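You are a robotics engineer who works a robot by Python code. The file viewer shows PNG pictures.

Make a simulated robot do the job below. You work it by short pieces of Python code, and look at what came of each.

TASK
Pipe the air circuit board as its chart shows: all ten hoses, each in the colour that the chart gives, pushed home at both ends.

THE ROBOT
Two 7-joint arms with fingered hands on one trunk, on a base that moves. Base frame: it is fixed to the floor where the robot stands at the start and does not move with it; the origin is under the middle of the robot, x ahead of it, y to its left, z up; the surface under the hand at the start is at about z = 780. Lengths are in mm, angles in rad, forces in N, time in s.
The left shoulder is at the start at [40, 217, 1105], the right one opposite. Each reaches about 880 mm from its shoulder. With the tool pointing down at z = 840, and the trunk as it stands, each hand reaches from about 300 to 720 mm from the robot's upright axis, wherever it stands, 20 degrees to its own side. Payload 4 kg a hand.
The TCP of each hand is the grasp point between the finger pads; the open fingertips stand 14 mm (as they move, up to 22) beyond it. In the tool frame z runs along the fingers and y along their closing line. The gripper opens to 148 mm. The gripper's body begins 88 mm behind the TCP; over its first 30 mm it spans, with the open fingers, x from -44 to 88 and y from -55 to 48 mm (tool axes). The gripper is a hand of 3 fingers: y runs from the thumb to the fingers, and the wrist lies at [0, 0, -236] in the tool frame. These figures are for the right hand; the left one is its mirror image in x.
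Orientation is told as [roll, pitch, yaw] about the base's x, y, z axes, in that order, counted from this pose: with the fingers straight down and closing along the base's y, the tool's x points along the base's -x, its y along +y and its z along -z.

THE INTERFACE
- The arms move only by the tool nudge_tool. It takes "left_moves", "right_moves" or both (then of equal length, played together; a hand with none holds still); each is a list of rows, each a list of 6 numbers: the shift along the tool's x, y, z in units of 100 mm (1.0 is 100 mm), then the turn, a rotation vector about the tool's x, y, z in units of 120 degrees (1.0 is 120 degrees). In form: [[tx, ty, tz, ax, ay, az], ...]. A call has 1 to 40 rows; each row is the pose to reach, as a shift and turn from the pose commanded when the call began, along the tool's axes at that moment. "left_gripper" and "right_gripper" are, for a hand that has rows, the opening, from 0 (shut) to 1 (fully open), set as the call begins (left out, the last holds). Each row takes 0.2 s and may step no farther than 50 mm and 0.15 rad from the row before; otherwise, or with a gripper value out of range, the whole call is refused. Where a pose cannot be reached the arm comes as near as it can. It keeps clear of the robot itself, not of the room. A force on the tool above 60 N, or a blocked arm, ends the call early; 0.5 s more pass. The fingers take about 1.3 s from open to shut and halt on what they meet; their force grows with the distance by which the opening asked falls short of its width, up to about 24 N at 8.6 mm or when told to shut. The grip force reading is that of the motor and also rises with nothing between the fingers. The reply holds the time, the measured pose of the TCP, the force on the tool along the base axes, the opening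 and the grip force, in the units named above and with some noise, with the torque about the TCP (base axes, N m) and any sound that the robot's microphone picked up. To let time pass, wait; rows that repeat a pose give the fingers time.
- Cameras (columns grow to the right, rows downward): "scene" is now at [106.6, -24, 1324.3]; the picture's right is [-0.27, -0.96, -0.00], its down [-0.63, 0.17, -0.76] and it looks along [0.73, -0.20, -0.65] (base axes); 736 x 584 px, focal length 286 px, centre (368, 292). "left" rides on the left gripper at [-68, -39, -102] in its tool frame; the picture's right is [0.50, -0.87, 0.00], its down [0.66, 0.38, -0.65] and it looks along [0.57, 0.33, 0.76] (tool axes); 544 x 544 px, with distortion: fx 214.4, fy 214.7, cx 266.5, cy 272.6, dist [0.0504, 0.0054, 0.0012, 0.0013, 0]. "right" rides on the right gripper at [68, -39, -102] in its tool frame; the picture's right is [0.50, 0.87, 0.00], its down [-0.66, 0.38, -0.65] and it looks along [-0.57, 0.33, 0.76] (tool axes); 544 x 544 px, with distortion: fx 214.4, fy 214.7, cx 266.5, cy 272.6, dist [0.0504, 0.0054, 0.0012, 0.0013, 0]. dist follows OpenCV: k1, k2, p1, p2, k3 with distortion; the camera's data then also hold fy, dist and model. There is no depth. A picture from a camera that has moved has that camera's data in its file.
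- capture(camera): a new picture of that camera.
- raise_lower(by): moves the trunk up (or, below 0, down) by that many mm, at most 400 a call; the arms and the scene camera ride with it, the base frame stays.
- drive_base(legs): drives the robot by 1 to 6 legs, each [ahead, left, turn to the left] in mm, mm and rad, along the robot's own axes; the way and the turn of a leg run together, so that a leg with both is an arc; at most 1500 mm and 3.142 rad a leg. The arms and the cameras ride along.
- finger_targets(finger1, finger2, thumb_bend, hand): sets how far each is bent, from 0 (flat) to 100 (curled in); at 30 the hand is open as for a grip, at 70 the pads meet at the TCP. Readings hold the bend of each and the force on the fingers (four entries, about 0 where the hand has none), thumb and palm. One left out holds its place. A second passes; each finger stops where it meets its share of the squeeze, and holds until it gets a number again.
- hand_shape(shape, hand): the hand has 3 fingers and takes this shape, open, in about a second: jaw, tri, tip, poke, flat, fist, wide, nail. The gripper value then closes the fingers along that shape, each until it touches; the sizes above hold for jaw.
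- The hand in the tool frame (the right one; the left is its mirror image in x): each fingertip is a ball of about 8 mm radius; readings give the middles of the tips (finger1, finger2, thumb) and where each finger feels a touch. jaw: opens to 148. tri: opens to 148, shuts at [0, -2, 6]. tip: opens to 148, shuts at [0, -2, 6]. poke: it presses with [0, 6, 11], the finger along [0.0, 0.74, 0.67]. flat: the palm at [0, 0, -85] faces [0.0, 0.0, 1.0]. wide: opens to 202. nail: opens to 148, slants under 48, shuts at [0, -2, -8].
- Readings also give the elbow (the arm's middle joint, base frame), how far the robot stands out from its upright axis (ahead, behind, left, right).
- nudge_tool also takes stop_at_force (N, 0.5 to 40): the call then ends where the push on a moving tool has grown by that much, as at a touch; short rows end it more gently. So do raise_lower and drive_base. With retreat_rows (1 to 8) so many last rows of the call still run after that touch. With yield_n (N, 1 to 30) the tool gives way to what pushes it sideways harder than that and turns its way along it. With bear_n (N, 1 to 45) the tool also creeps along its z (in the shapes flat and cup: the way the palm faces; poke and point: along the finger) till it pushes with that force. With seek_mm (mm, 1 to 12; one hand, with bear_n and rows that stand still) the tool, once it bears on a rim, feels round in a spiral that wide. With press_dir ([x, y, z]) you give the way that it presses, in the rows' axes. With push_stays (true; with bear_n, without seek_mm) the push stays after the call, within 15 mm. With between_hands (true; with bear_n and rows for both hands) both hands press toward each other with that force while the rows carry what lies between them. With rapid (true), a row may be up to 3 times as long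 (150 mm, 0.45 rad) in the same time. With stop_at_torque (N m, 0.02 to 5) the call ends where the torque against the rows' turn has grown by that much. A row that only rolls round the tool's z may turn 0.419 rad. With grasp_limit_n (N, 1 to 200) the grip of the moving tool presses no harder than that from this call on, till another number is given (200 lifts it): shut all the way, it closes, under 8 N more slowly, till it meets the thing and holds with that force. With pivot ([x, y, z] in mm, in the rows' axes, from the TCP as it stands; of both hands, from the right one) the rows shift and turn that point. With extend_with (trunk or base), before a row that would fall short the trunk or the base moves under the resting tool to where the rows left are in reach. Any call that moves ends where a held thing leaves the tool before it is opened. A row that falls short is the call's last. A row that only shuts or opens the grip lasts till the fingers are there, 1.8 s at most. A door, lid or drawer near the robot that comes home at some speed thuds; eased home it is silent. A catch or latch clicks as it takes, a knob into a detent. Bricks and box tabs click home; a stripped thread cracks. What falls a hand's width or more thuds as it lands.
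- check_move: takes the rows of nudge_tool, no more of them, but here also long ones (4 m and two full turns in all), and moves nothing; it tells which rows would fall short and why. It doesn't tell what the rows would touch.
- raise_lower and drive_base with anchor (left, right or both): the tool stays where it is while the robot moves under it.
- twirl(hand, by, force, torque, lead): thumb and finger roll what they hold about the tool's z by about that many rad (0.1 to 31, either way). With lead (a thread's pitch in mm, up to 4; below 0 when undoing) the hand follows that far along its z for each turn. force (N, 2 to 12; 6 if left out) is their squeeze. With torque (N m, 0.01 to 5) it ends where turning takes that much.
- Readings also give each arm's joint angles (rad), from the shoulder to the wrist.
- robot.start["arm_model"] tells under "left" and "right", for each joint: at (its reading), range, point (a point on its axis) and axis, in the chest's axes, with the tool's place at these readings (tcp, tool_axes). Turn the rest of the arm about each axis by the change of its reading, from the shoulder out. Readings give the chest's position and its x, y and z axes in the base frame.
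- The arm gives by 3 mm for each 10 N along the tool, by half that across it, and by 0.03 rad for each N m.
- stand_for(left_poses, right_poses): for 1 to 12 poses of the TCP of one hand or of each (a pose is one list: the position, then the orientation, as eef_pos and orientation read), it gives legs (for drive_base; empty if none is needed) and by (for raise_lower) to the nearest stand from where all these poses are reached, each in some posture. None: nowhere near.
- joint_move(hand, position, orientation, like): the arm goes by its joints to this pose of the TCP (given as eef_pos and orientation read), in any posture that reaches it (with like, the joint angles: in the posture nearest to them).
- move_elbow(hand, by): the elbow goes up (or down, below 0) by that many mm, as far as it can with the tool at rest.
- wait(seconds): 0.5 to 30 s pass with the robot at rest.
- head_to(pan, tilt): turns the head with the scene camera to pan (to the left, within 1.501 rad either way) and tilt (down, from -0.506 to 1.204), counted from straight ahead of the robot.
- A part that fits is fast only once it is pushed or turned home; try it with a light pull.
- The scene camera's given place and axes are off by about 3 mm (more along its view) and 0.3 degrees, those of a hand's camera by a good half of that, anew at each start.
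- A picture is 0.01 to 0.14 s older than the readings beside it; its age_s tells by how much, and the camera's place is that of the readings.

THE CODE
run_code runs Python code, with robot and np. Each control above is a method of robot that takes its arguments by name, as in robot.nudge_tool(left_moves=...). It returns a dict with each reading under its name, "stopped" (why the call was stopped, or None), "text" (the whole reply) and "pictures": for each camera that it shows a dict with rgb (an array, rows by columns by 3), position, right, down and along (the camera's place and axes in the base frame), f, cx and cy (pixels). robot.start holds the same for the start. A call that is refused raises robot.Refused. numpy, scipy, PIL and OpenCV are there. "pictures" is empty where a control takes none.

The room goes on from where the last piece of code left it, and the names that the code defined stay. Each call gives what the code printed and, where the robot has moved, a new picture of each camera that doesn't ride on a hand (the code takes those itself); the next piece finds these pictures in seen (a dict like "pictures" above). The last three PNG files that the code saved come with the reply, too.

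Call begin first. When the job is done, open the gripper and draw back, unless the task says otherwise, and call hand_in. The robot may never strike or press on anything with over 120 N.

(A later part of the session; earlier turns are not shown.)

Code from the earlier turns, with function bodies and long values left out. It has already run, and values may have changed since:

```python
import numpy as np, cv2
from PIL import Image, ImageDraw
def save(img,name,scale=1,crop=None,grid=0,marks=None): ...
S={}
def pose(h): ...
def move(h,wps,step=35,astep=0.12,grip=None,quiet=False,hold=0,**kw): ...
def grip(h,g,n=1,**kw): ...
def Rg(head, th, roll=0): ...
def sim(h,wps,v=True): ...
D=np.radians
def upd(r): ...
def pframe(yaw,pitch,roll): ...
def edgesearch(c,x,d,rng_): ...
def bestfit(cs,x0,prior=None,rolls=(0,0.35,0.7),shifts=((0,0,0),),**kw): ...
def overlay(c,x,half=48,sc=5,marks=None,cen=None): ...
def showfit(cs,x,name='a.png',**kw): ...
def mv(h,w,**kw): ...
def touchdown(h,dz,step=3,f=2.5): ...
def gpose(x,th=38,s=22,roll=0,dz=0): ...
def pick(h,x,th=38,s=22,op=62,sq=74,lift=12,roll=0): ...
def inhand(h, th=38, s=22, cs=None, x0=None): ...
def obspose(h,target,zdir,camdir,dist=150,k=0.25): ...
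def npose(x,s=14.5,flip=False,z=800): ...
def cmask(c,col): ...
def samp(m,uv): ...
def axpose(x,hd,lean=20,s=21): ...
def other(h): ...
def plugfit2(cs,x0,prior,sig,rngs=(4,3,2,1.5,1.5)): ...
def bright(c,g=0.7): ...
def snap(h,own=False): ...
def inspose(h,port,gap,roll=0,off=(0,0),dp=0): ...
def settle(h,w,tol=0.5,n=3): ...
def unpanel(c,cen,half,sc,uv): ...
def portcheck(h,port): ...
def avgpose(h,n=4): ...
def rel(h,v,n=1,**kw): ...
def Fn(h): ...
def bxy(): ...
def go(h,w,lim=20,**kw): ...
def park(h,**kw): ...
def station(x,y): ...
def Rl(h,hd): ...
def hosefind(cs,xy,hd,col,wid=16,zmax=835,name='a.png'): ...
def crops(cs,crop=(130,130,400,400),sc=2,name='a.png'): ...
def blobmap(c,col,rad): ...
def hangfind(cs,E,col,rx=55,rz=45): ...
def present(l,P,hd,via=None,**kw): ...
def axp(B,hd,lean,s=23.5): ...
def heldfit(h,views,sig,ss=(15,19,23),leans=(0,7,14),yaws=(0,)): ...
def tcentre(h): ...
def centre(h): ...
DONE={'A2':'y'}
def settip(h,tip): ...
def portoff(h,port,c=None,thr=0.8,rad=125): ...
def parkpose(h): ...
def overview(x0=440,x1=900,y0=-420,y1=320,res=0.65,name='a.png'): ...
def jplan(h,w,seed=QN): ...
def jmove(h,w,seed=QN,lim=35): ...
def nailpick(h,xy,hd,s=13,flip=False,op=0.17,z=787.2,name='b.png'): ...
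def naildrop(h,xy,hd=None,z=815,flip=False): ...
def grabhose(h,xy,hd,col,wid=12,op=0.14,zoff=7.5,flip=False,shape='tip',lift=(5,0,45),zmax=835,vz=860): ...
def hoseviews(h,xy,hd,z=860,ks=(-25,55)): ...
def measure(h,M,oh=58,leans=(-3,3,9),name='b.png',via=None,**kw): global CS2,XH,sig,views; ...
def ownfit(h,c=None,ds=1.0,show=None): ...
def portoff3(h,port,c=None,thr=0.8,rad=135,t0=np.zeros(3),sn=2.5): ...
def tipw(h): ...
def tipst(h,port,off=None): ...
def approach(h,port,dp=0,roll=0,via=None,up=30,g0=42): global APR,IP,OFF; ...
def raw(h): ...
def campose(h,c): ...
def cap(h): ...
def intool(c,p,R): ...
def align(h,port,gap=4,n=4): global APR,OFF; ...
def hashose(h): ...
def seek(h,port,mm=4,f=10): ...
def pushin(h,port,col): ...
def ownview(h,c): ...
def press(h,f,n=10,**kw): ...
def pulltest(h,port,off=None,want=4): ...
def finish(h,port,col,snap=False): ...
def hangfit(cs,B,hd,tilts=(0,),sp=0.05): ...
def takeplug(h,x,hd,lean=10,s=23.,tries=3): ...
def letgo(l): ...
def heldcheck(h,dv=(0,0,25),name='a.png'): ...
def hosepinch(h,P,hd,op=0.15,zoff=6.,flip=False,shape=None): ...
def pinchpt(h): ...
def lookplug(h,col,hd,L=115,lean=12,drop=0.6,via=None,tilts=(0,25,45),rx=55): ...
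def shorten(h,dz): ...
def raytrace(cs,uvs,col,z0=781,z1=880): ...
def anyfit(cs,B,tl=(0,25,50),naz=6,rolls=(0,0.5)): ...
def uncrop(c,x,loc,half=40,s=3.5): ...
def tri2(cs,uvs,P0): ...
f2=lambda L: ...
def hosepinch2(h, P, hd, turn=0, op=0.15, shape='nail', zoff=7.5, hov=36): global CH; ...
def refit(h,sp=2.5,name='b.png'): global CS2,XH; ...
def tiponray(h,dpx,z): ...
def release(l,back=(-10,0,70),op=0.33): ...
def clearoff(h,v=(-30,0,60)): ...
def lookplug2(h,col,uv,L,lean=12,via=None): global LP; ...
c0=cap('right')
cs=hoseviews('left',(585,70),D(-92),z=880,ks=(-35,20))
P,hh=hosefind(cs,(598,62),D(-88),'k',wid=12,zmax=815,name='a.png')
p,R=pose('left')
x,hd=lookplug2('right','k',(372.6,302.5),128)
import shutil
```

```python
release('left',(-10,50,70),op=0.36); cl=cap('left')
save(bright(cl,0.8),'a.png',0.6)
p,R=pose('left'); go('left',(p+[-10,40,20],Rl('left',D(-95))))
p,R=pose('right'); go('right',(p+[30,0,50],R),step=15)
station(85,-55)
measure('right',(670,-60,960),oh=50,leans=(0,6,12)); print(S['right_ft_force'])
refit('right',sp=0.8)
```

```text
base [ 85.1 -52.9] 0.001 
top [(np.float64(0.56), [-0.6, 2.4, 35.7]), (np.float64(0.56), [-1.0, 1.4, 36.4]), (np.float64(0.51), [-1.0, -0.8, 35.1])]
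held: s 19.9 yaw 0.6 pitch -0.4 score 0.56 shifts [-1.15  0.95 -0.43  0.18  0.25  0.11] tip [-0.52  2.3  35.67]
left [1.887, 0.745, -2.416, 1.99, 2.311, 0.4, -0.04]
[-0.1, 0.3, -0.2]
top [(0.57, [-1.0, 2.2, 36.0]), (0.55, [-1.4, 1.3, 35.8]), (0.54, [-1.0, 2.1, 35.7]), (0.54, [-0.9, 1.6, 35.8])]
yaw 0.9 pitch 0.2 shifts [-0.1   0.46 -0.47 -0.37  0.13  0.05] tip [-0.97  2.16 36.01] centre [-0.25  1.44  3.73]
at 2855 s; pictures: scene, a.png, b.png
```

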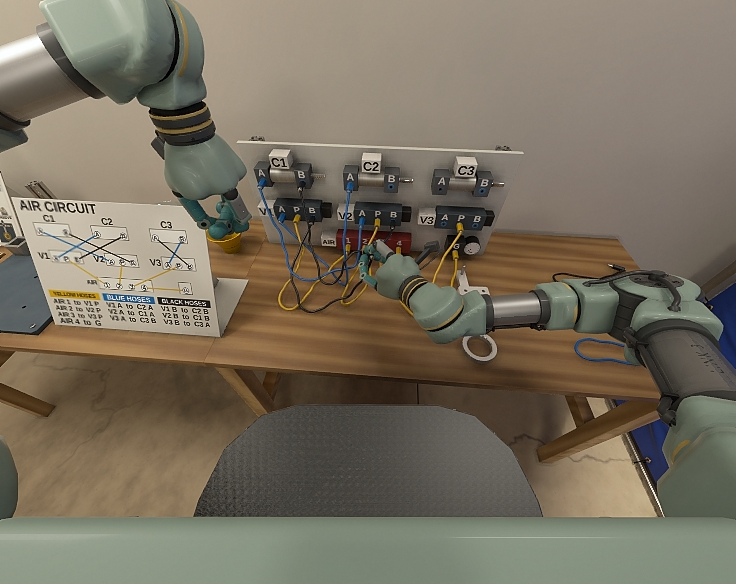

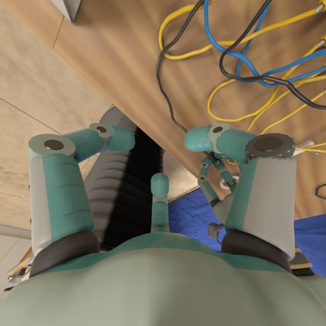

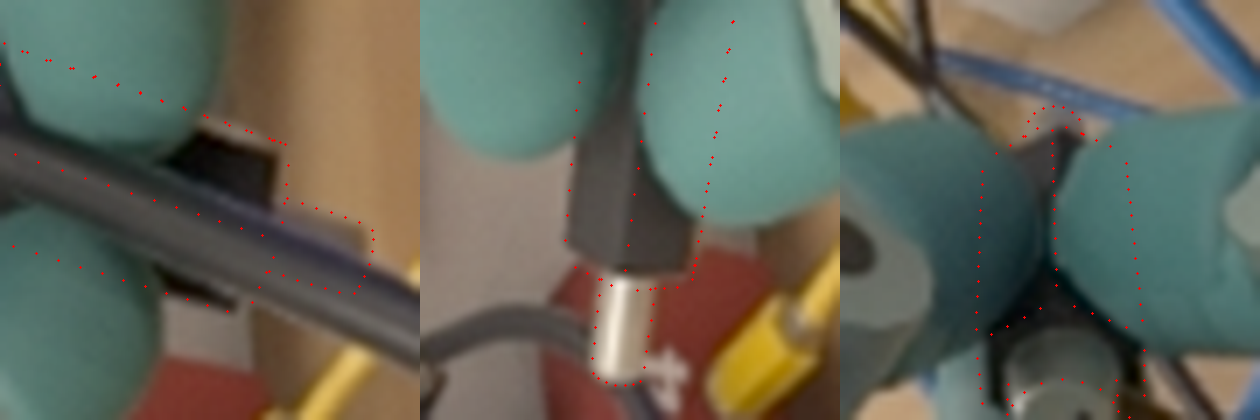

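```python
shorten('right',1.0)
station(122,-70)
w0=inspose('right','C2B',45)
approach('right','C2B',dp=0,up=10,via=[(np.array([700,-85,1020.]),w0[1])])
ok=pushin('right','C2B','k'); print(ok,DONE)
```

```text
tip [-0.47  1.87 35.01]
base [120.6 -70.4] -0.002 
off3 n,l,z [-0.   -0.76  0.31] ['C2B'] res 0.0
no rings
  err n,l,z [-0.2   0.47 -0.49]
no rings
  err n,l,z [ 0.74 -0.91  0.13]
tip depth 6.9 lat 0.7 z -0.8 F [-1.1 -0.3 -0.1]
press 19 heard: snap tip depth 11.5 lat 2.6 z -0.8 F [-13.3  -2.7  -0.3]
press 21  tip depth 11.7 lat 2.6 z -0.7 F [-20.5  -4.5   0.4]
tip depth 12.0 lat 0.1 z -0.6 F [ 3.4 -0.9 -0.1]
pull ok True
True {'A2': 'y', 'A1': 'y', 'V1A': 'b', 'V1P': 'y', 'V1B': 'k', 'A3': 'y', 'V2A': 'b', 'C1A': 'b', 'C2A': 'b', 'G': 'y', 'V3P': 'y', 'V2P': 'y', 'A4': 'y', 'V2B': 'k', 'C1B': 'k', 'C2B': 'k'}
at 2888 s; pictures: scene, a.png
```

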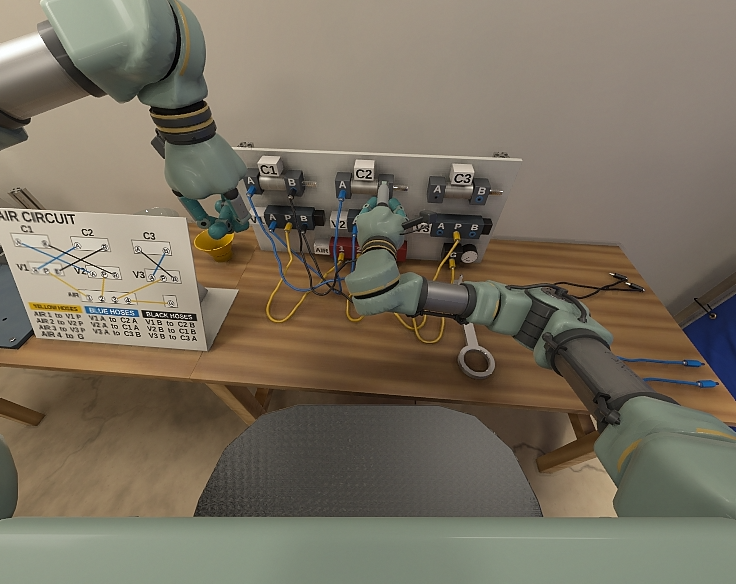

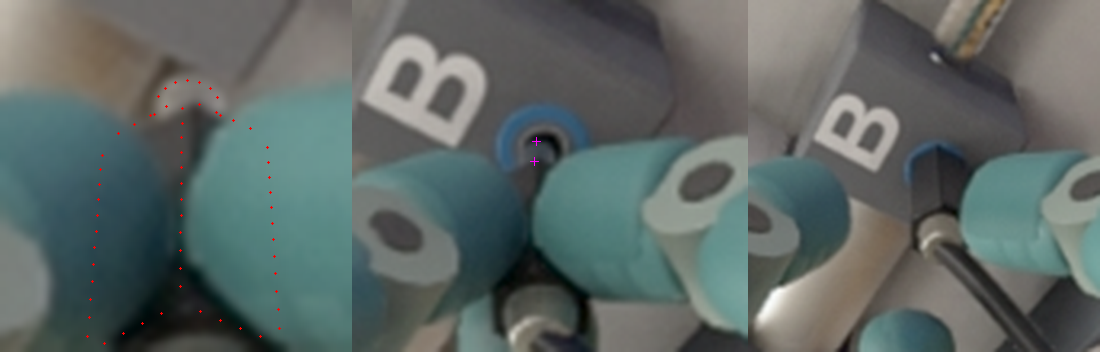

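```python
clearoff('right',(-30,-20,60)); park('left'); station(100,-430)
overview(400,900,-900,-180,res=0.7,name='a.png')
print(S['left_joint angles'],S['right_joint angles'],S['chest position'])
```

```text
base [  99.8 -429.2] -0.003 
[2.22, 0.845, -1.723, 2.218, 2.461, -2.166, -0.468] [2.33, 0.819, -1.871, 2.217, 2.395, -2.016, -0.565] [106.8, -429.3, 1168.3]
at 2902 s; pictures: scene, a.png
```

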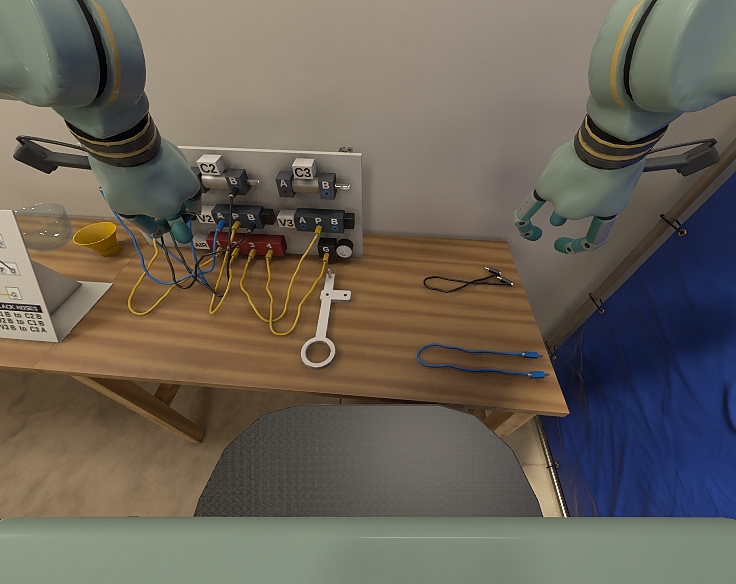

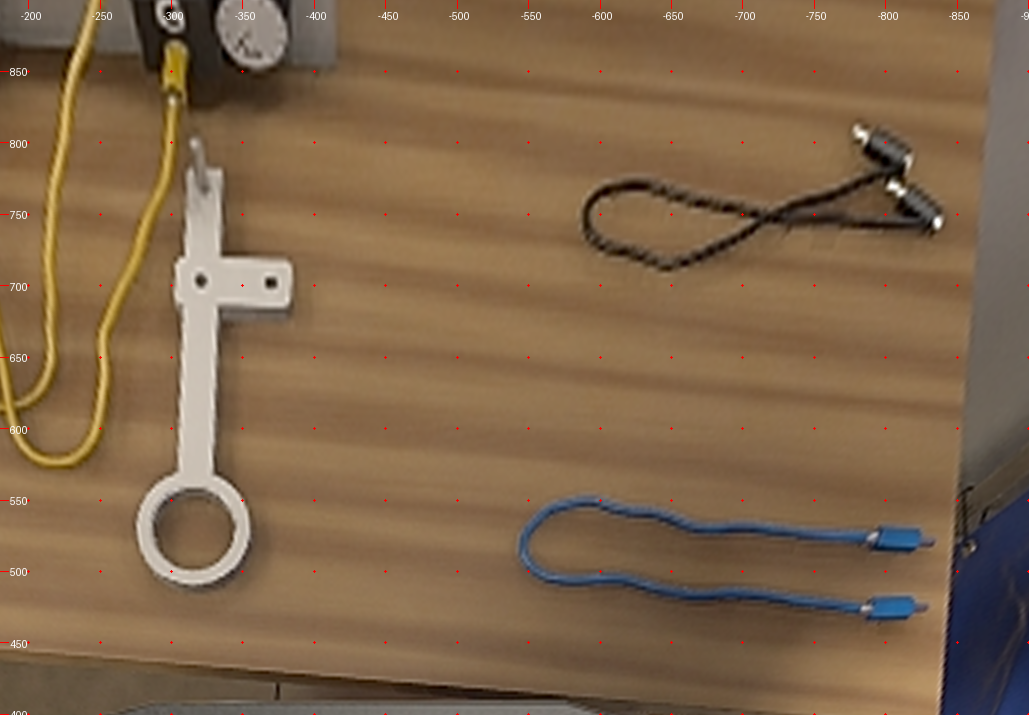

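```python
R=Rl('right',D(-97))
go('right',[(np.array([560,-660,1000.]),Rl('right',D(-20))),(np.array([560,-660,900.]),R),(np.array([570,-670,870.]),R)],grip=0.6); upd(robot.wait(seconds=0.5)); ca=cap('right')
go('right',(np.array([505,-670,870.]),R)); upd(robot.wait(seconds=0.5)); cb=cap('right')
P,hh=hosefind([ca,cb],(533,-668),D(-97),'b',wid=12,zmax=805,name='a.png'); print(S['right_joint angles'])
```

```text
hose [ 532.26 -667.91  783.  ] hd -97 slope -0.3 score 0.2
[1.862, 0.836, -2.192, 2.162, 1.88, -1.335, 1.777]
at 2911 s; pictures: scene, a.png
```

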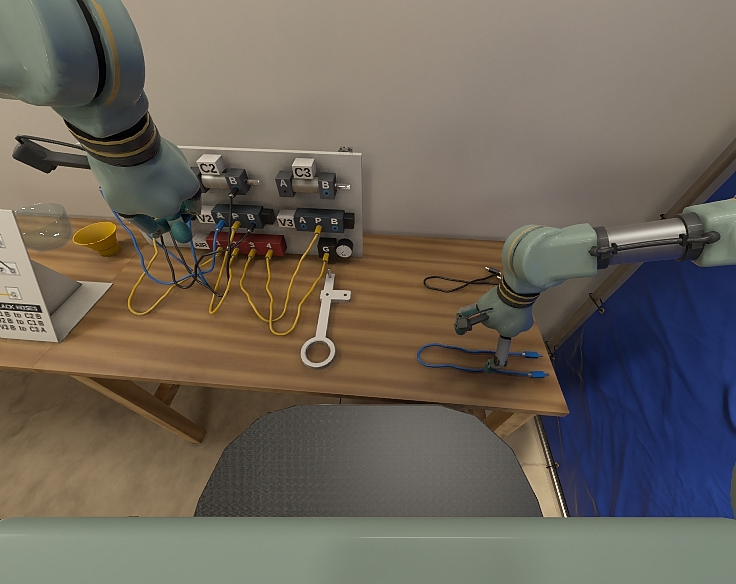

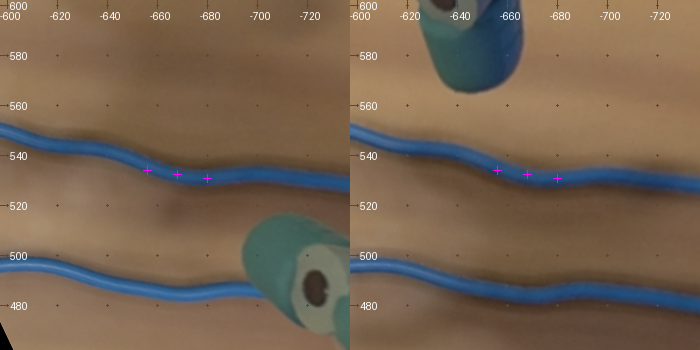

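```python
hosepinch2('right',np.array([533.5,-661,783.]),D(-104),op=0.16)
p,R=pose('right'); go('right',(p+[5,5,30],R),step=8); upd(robot.wait(seconds=0.5)); print(S['right_gripper_width'],S['right_fingertips'])
save(bright(cap('right'),0.8),'a.png',2,(116,90,416,390))
```

```text
nail down [ 1.09  0.53 -0.3 ]
w 1.9 11.9 [[8.2, 5.2, -6.6], [-5.3, 4.8, -9.0], [0.2, -10.5, -7.6]]
1.7 [[8.2, 5.2, -6.6], [-6.0, 4.7, -7.7], [0.2, -10.5, -7.6]]
at 2925 s; pictures: scene, a.png
```

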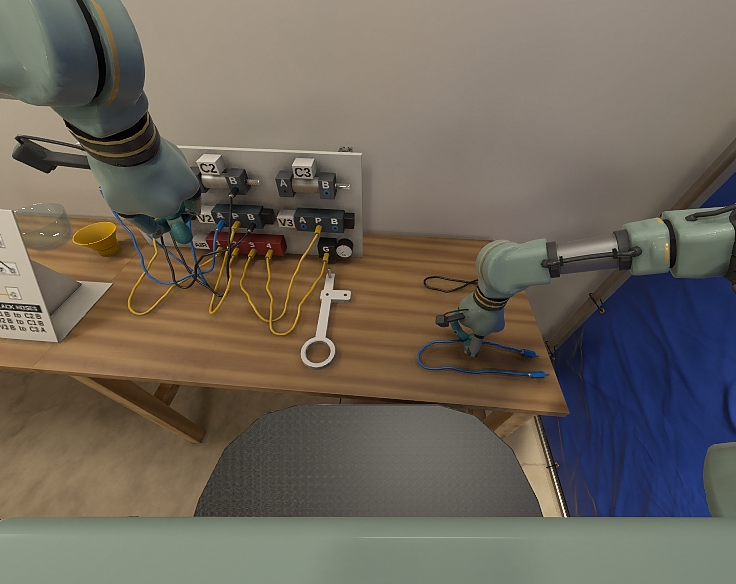

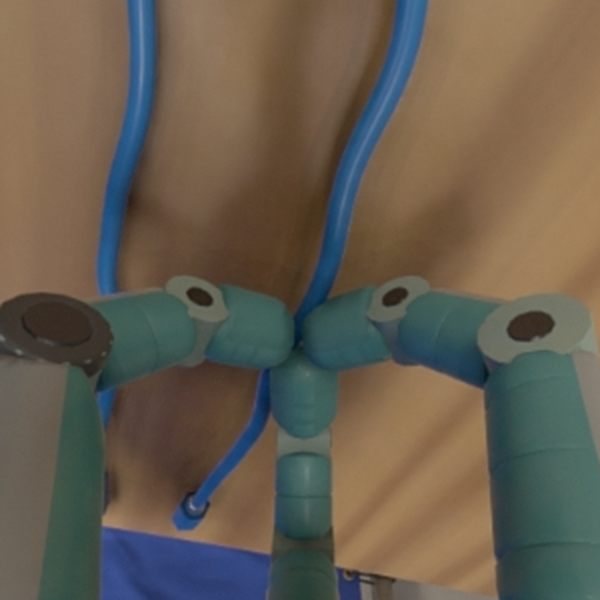

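```python
ims=[]
for w,a in [((575,-630,900.),-70),((610,-550,940.),0),((620,-470,955.),50)]:
    go('right',(np.array(w),Rl('right',D(a))),step=10,astep=0.08); upd(robot.wait(seconds=0.5)); print(S['right_gripper_width'],S['right_ft_force'])
    ims.append(np.array(save(bright(cap('scene')),None,1.6,(330,220,570,420))))
Image.fromarray(np.hstack(ims)).save('a.png')
```

```text
1.8 [-0.7, 0.0, 1.1]
1.8 [-0.7, -0.6, -0.8]
1.8 [-1.1, 0.4, -0.4]
at 2937 s; pictures: scene, a.png
```

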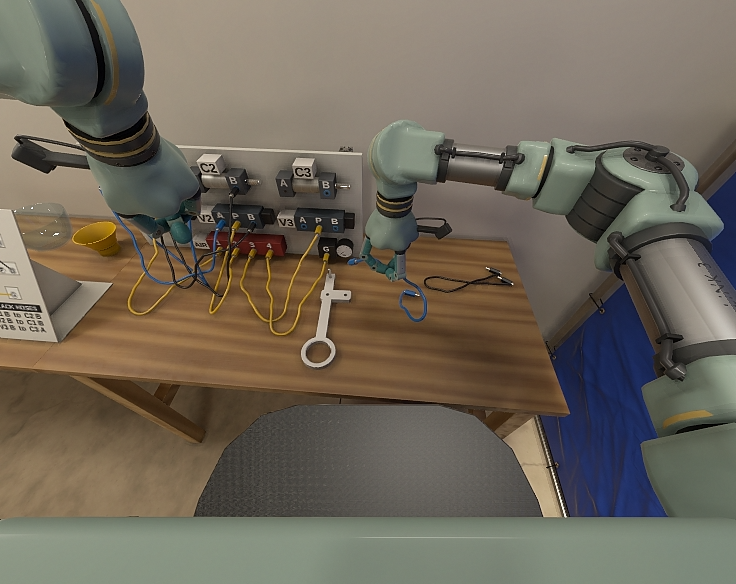

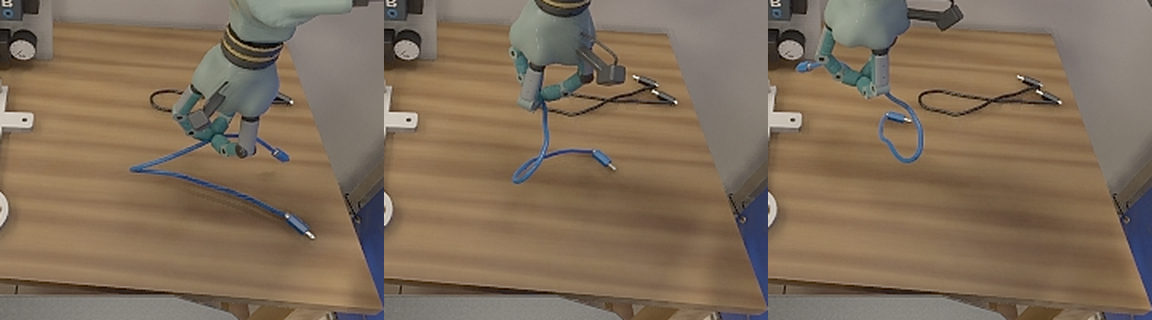

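```python
go('right',(np.array([610,-490,965.]),Rl('right',D(78))),step=10,astep=0.08); upd(robot.wait(seconds=1.5)); print(S['right_gripper_width'])
save(bright(cap('scene')),'b.png',4,(290,200,490,360))
save(bright(cap('right'),0.8),'a.png',1.2)
```

```text
1.8
at 2941 s; pictures: scene, b.png, a.png
```

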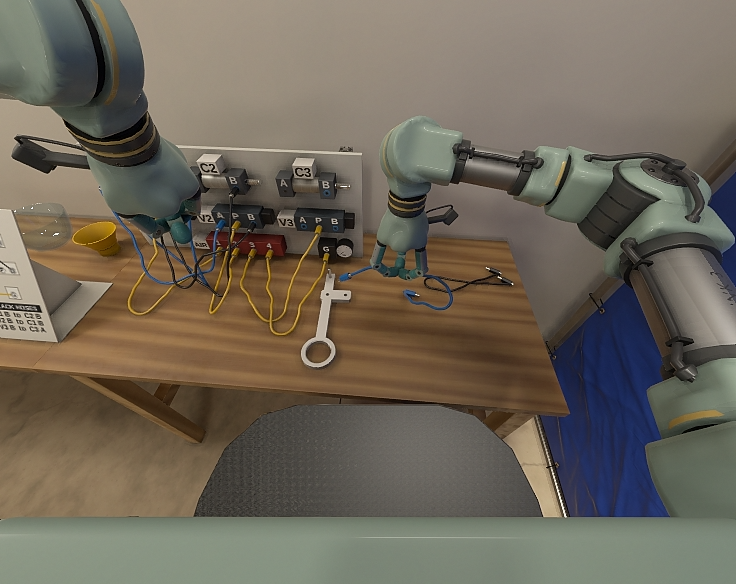

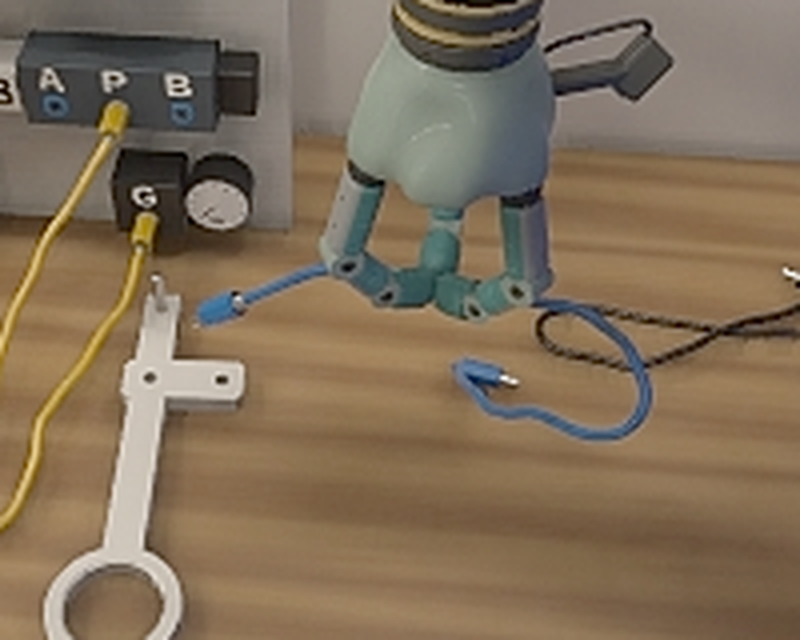

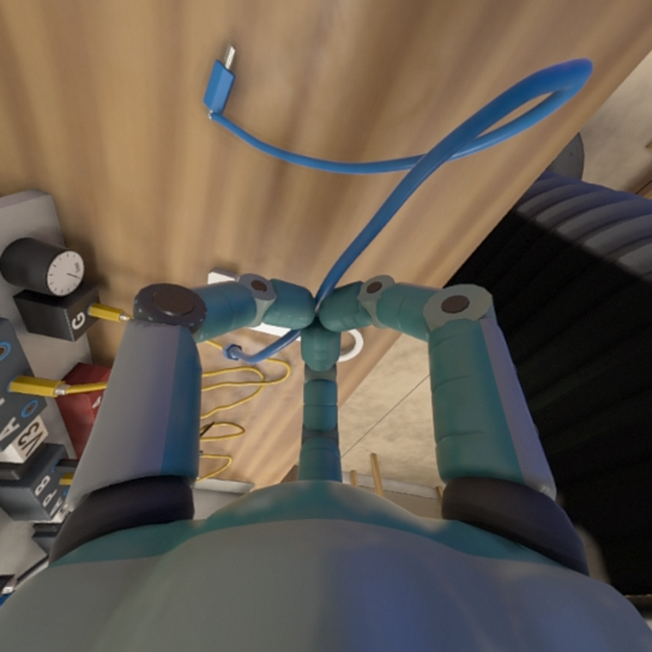

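```python
x,hd=lookplug2('left','b',(345,277),120)
print(x[:3],pframe(*x[3:6])[:,0])
```

```text
guess [ 667.58 -376.87  888.59] 64
blob [ 656.81 -383.4   893.59] 0.9
hang [ 660.29 -370.42  888.97] [ 0.25  0.68 -0.69] tilt 47 0.74
rel [ 44.53 106.   -76.2 ] hd 67
[ 660.29 -370.42  888.97] [ 0.25  0.68 -0.69]
at 2947 s; pictures: scene, a.png
```

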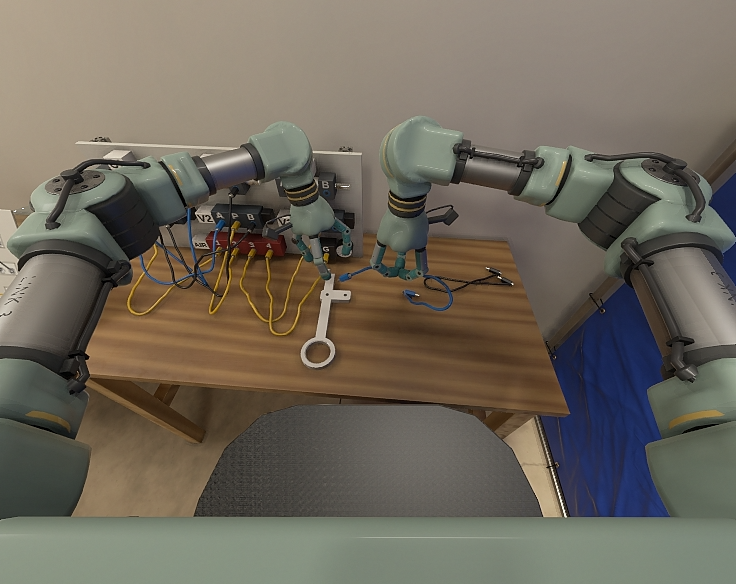

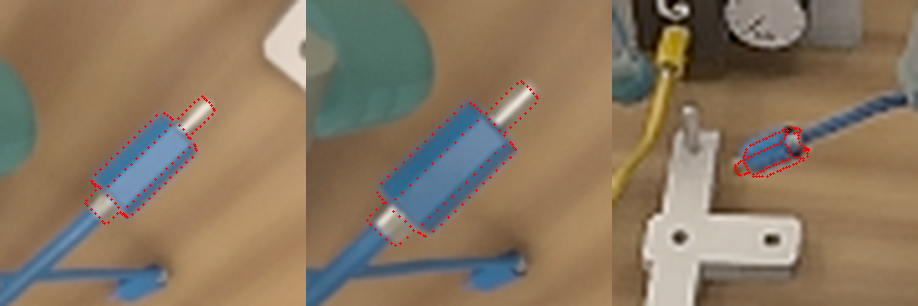

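```python
a=pframe(*x[3:6])[:,0]; Tp=x[:3]+9*a; hh=np.arctan2(a[1],a[0]); d=np.array([np.cos(hh),np.sin(hh),0])
R=Rg(hh,D(-40)); tc=R@np.array([0,0,7.])
w0=(Tp+35*d+[0,0,-3]-tc,R); w1=(Tp-32*d+[0,0,-14]-tc,R)
go('left',(w0[0]+d*25+[0,0,40],R),grip=0); go('left',w0,step=12); c0=cap('scene')
r=move('left',w1,step=6,stop_at_force=3,quiet=True); c1=cap('scene')
go('left',(w0[0]+d*25+[0,0,10],R),step=12); upd(robot.wait(seconds=1.5)); c2=cap('scene')
Image.fromarray(np.hstack([np.array(save(bright(c),None,3.5,(300,230,400,320))) for c in (c0,c1,c2)])).save('a.png'); print(S['right_gripper_width'])
```

```text
1.7
at 2960 s; pictures: scene, a.png
```

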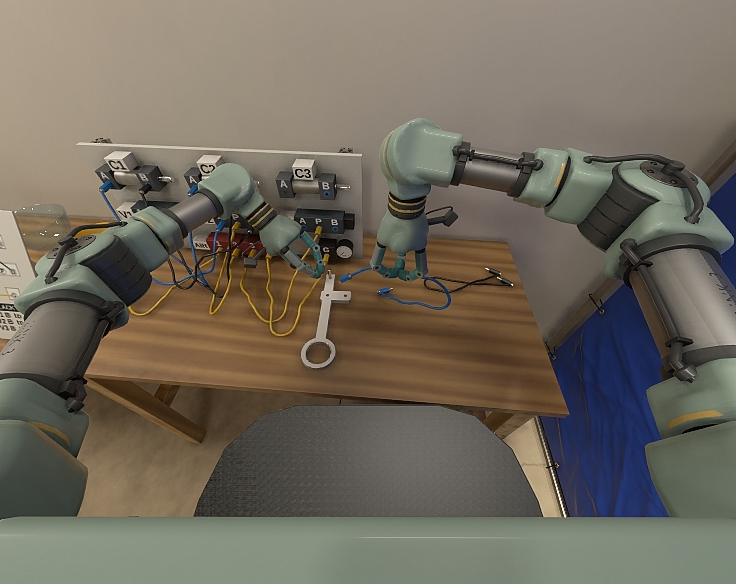

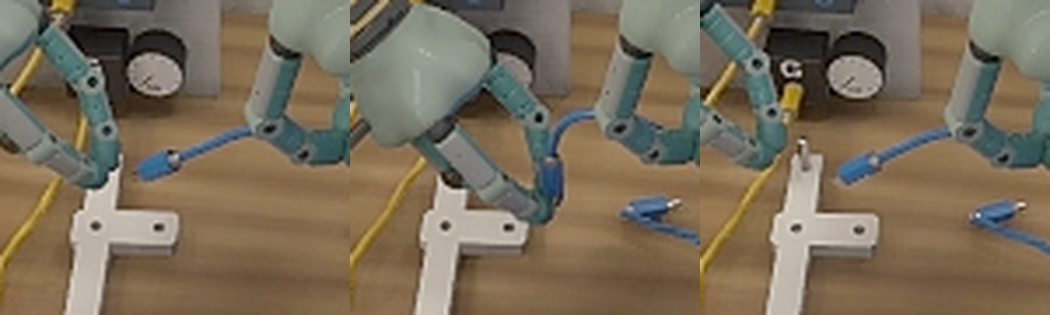

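```python
go('left',(x[:3]+d*75+[0,0,80],Rg(hh,D(-10))),grip=0.5); upd(robot.wait(seconds=0.5)); c1=cap('left')
x2,s2=bestfit([c1,cap('scene')],x,shifts=((0,0,0),(0,3,0),(0,-3,0),(0,0,3),(0,0,-3)),rolls=(0,0.5)); print(x2[:3],pframe(*x2[3:6])[:,0],s2)
Image.fromarray(overlay(bright(c1),x2)).save('b.png')
R=Rg(hh,0); print(sim('left',[(x2[:3]-21*pframe(*x2[3:6])[:,0]+[0,0,53],R),(x2[:3]-21*pframe(*x2[3:6])[:,0]+[0,0,5],R)]))
```

```text
[ 659.24 -370.27  892.12] [ 0.23  0.68 -0.7 ] 0.7158111108232402
sim q [ 1.61  0.26 -1.71  1.38  2.17 -1.74 -0.26] err [0.54 0.  ] {'board': 98, 'chart': 395, 'table': 197, 'tarp': 740, 'wall': 262, 'arm': -5}
(array([ 1.61,  0.26, -1.71,  1.38,  2.17, -1.74, -0.26]), (np.float64(0.540393570000277), np.float64(0.0007747043451446073)), {'board': 98, 'chart': 395, 'table': 197, 'tarp': 740, 'wall': 262, 'arm': -5})
at 2965 s; pictures: scene, b.png
```

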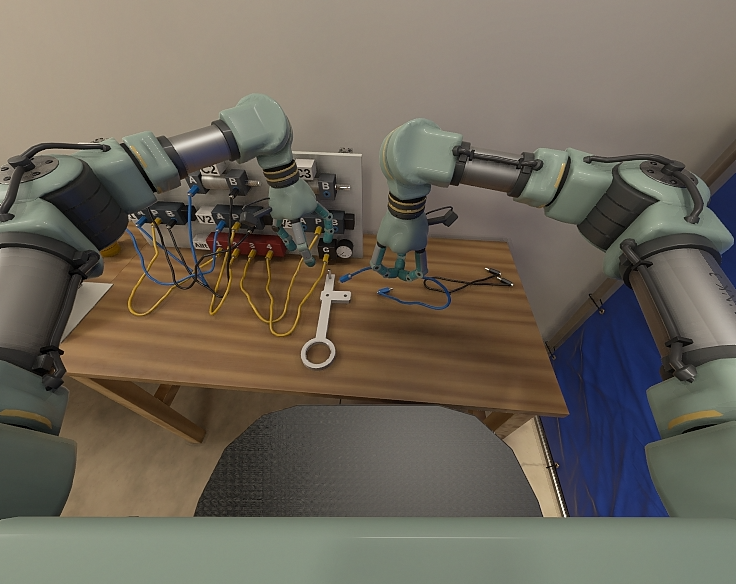

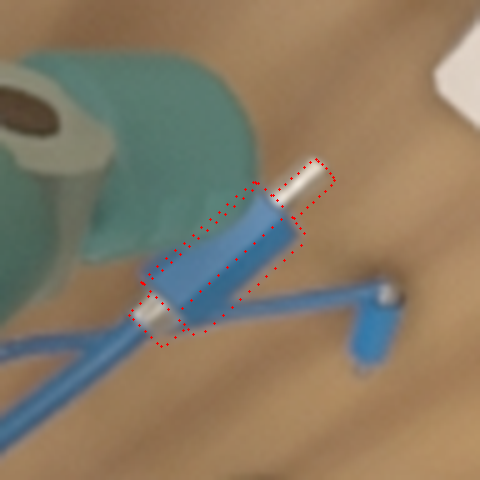

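```python
try:
    takeplug('left',x2,hh,lean=5,s=20,tries=1)
except RuntimeError as e: print(e)
upd(robot.wait(seconds=0.5)); print(S['left_fingertips'],S['left_finger forces'])
Image.fromarray(np.hstack([np.array(save(bright(cap('left')),None,4,(216,180,326,300))),np.array(save(bright(cap('right')),None,4,(150,230,270,350))),np.array(save(bright(cap('scene')),None,6,(310,240,390,320)))])).save('b.png')
```

```text
refit [-0.66  0.53 -0.34] 0.67
recentre [-0.83  0.92 -2.04] 0.65
w 11.9 [23.2, 20.1] centre [-2.16  5.42  5.17] 7.4
bad grip
[[-13.0, 5.5, 4.8], [9.6, 4.6, 4.8], [-0.2, -4.4, 2.0]] [24.1, 21.3, 0.1, 0.1, 11.0, 0.0]
at 2978 s; pictures: scene, a.png, b.png
```

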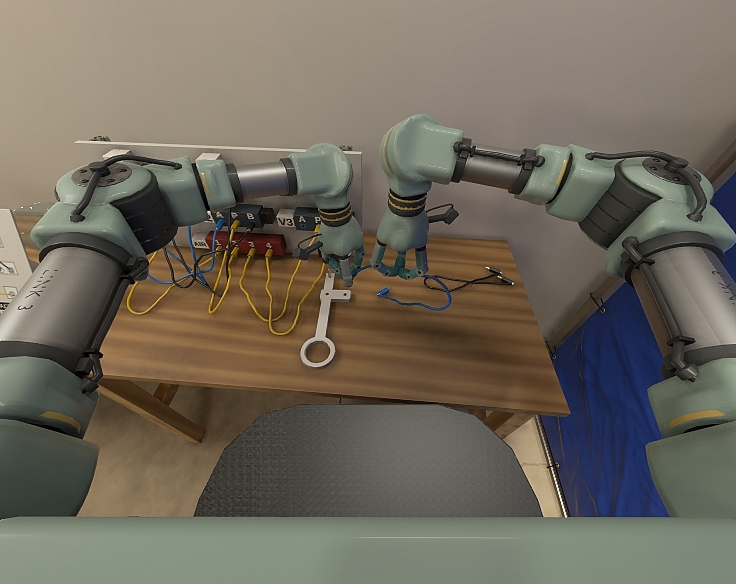

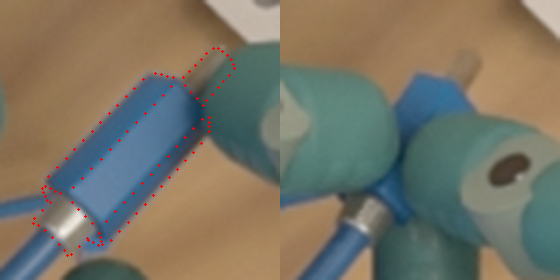

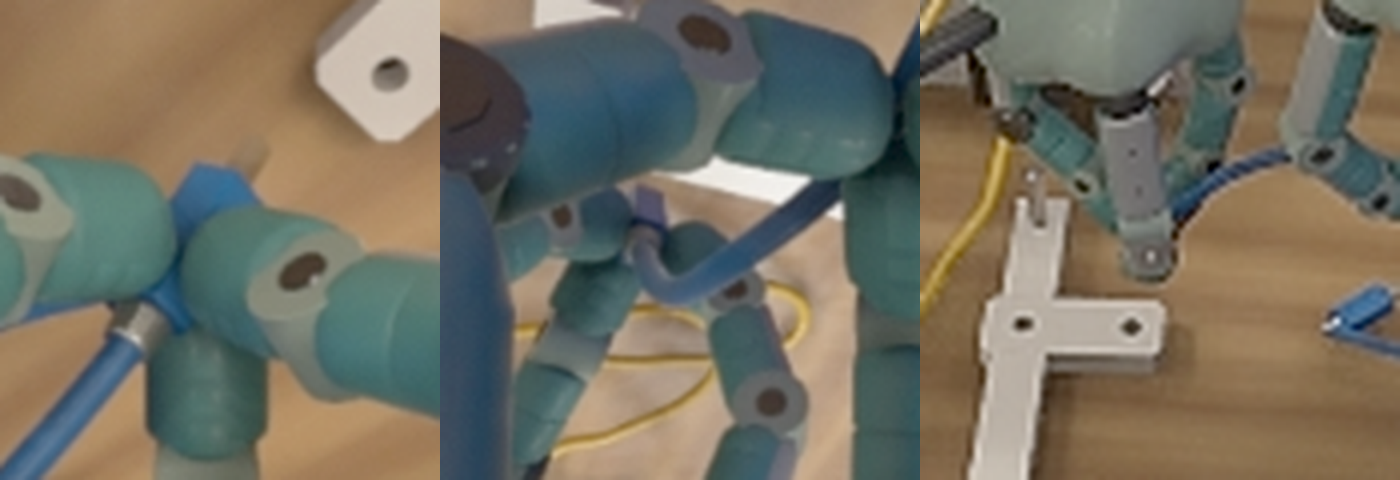

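```python
grip('left',0.3,n=4); p,R=pose('left'); r=move('left',[(p+d*8+[0,0,35],R),(p+d*70+[0,0,80],R)],step=10,stop_at_force=4,quiet=True)
park('left')
R=Rl('right',D(82))
go('right',[(np.array([585,-580,900.]),R),(np.array([570,-580,830.]),R),(np.array([568,-578,795.]),R)],step=10); print(S['right_gripper_width'])
grip('right',0.3,n=4); p,R=pose('right'); mv('right',(p+[0,0,70],R),step=12); park('right')
overview(400,900,-900,-180,res=0.7,name='a.png')
```

```text
2.2
at 3003 s; pictures: scene, a.png
```

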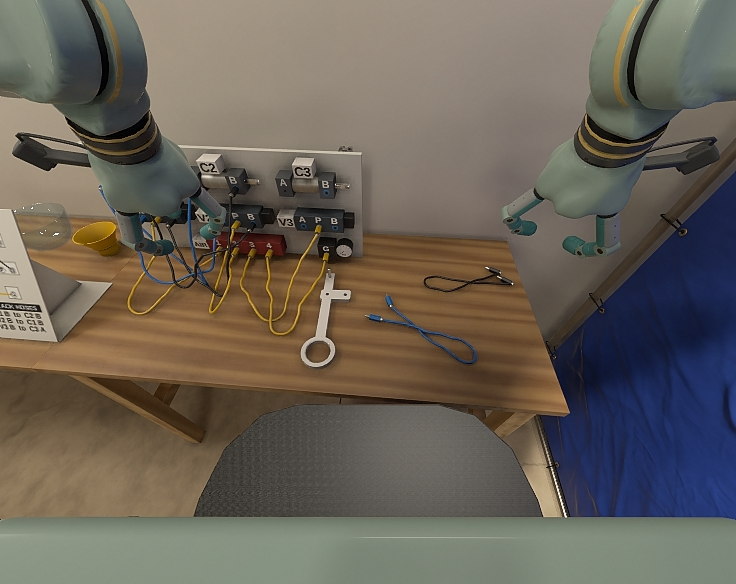

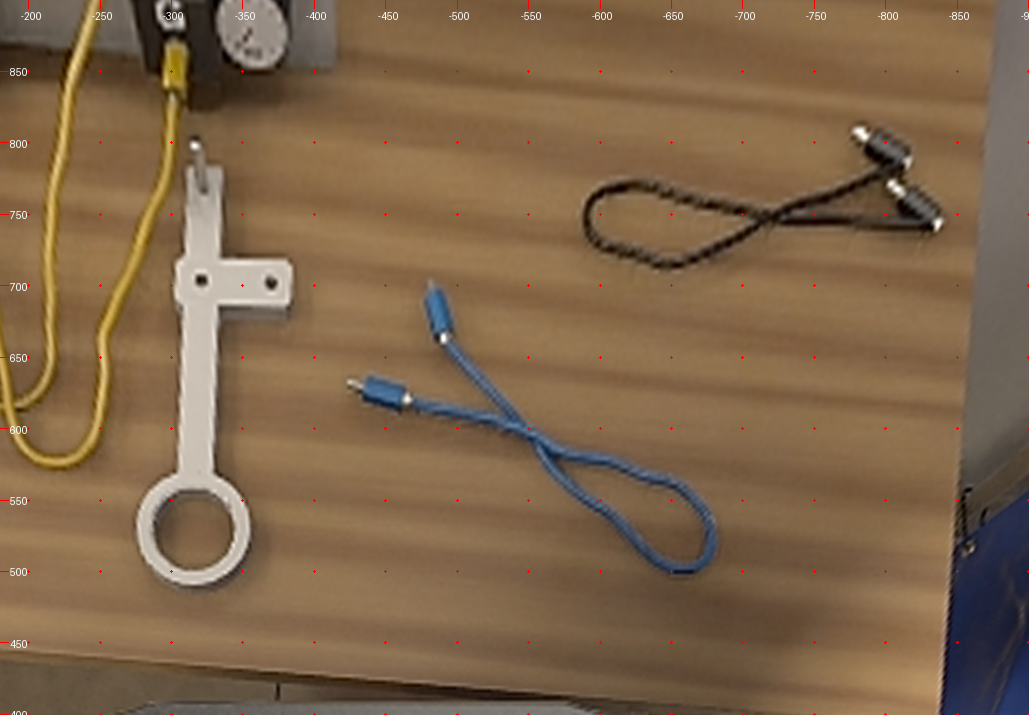

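```python
upd(robot.hand_shape(shape='tip',hand='right'))
cs=hoseviews('right',(565,-640),D(72),z=870,ks=(-25,40))
P,hh=hosefind(cs,(567,-634),D(75),'b',wid=12,zmax=815,name='a.png')
save(bright(cs[1],0.8),'b.png',2,(116,60,416,360))
```

```text
hose [ 567. -634.  788.] hd 75 slope 0 score 0.22
at 3008 s; pictures: scene, a.png, b.png
```

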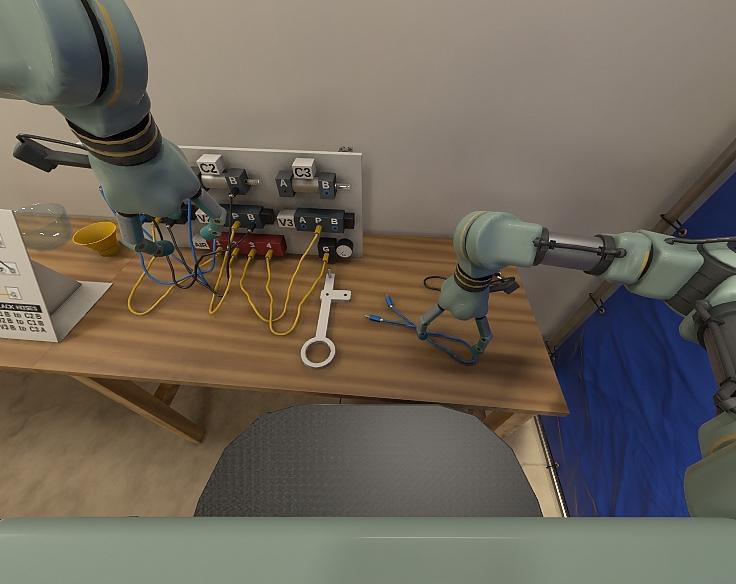

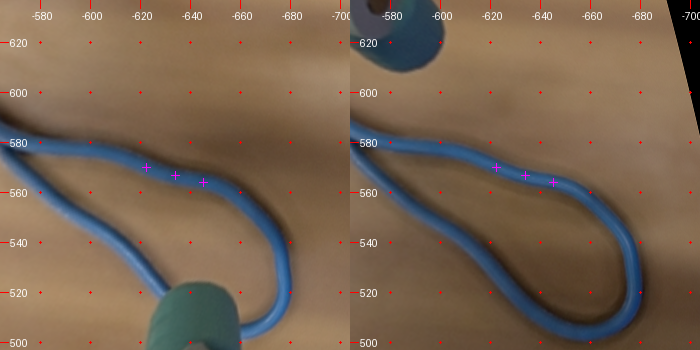

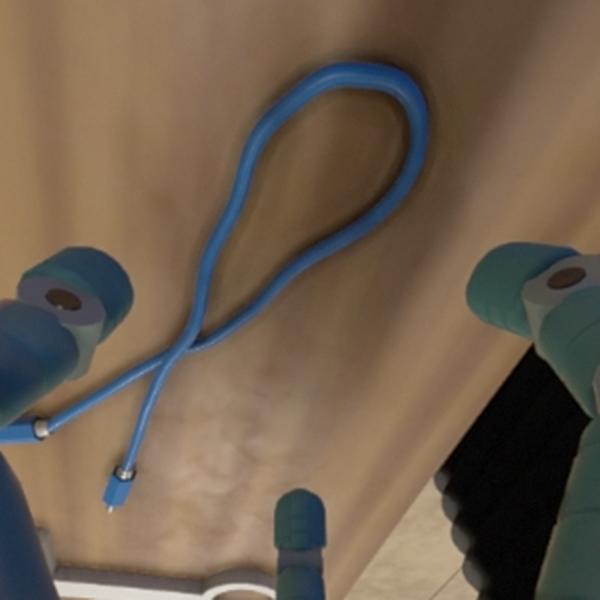

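```python
hosepinch2('right',np.array([566,-638,788.]),D(75),op=0.16)
p,R=pose('right'); go('right',(p+[0,0,30],R),step=8); upd(robot.wait(seconds=0.5)); print(S['right_gripper_width'])
go('right',[(np.array([575,-610,930.]),R),(np.array([590,-530,1020.]),Rl('right',D(85)))],step=10); upd(robot.wait(seconds=1.5)); print(S['right_gripper_width'])
save(bright(cap('scene')),'b.png',4,(300,200,520,380))
```

```text
nail down [-2.4   0.52 -1.  ]
w 3.9 11.8 [[9.2, 5.5, -8.0], [-10.3, 4.5, -7.5], [-0.1, -9.9, -8.0]]
3.5
3.2
at 3030 s; pictures: scene, b.png
```

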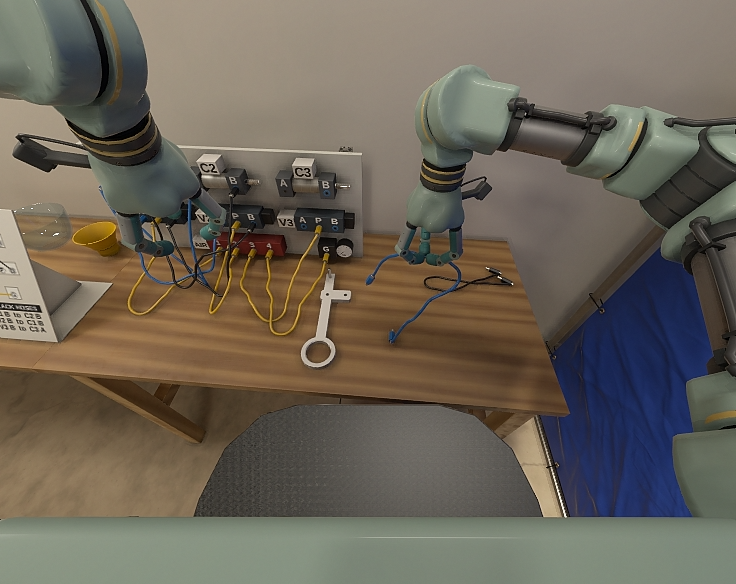

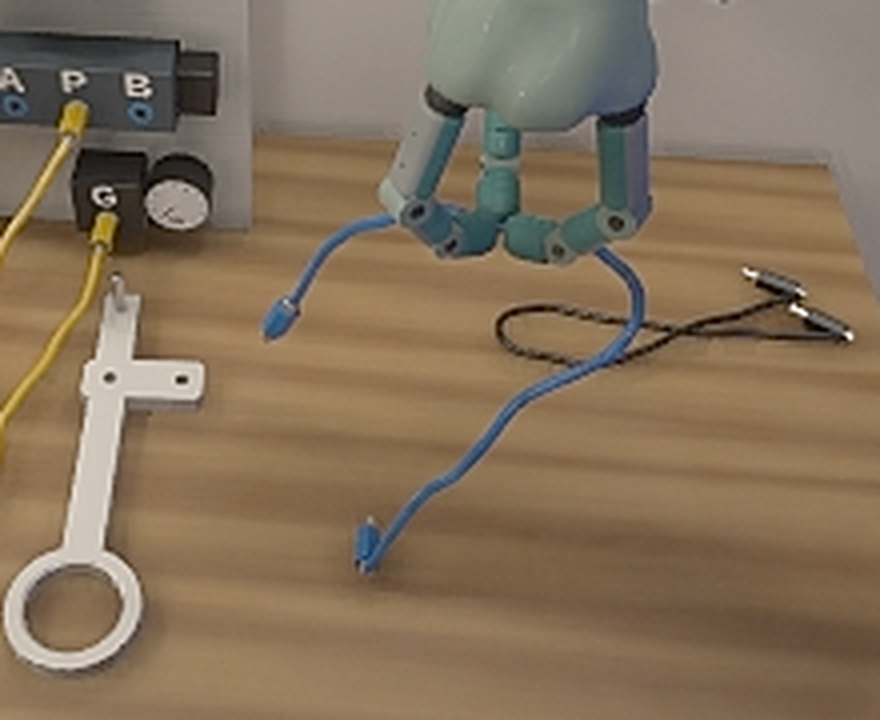

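```python
x,hd=lookplug2('left','b',(370,280),225,lean=5)
print(x[:3],pframe(*x[3:6])[:,0])
```

```text
guess [ 661.28 -435.86  885.3 ] 53
blob [ 670.35 -442.07  870.8 ] 0.74
hang [ 671.52 -433.94  868.5 ] [ 0.24  0.26 -0.94] tilt 21 0.69
rel [  80.26   89.68 -154.5 ] hd 48
[ 671.52 -433.94  868.5 ] [ 0.24  0.26 -0.94]
at 3035 s; pictures: scene, a.png
```

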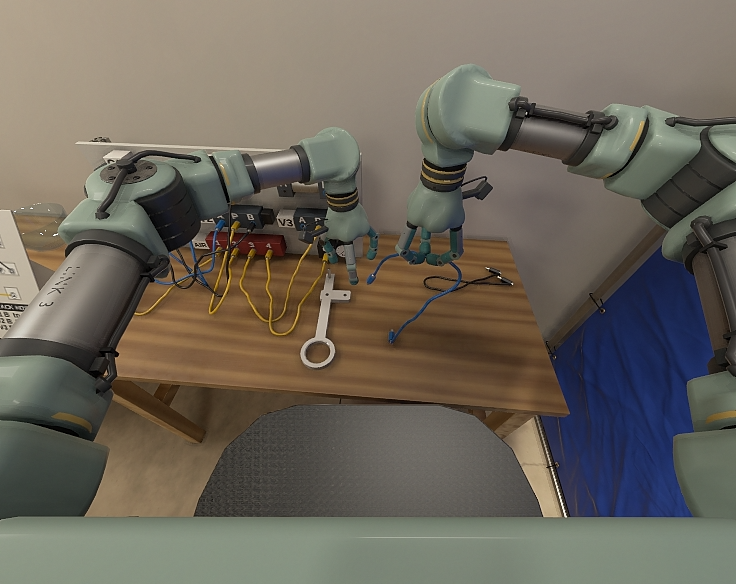

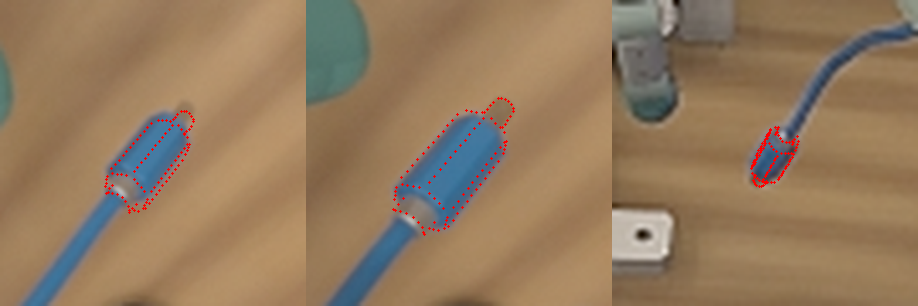

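```python
takeplug('left',x,D(52),lean=9,s=22)
upd(robot.wait(seconds=0.5)); print(S['left_fingertips'],S['left_finger forces'])
```

```text
refit [ 0.35 -1.46 -0.01] 0.69
recentre [-1.81  0.39 -0.78] 0.72
w 12.0 [20.4, 20.6] centre [-1.55  1.06  5.03] 7.0
[[-12.7, 5.4, 4.3], [8.6, 5.9, 5.5], [0.5, -11.1, 4.2]] [20.2, 20.8, 0.1, 0.0, 19.4, 0.1]
at 3045 s; pictures: scene, a.png
```

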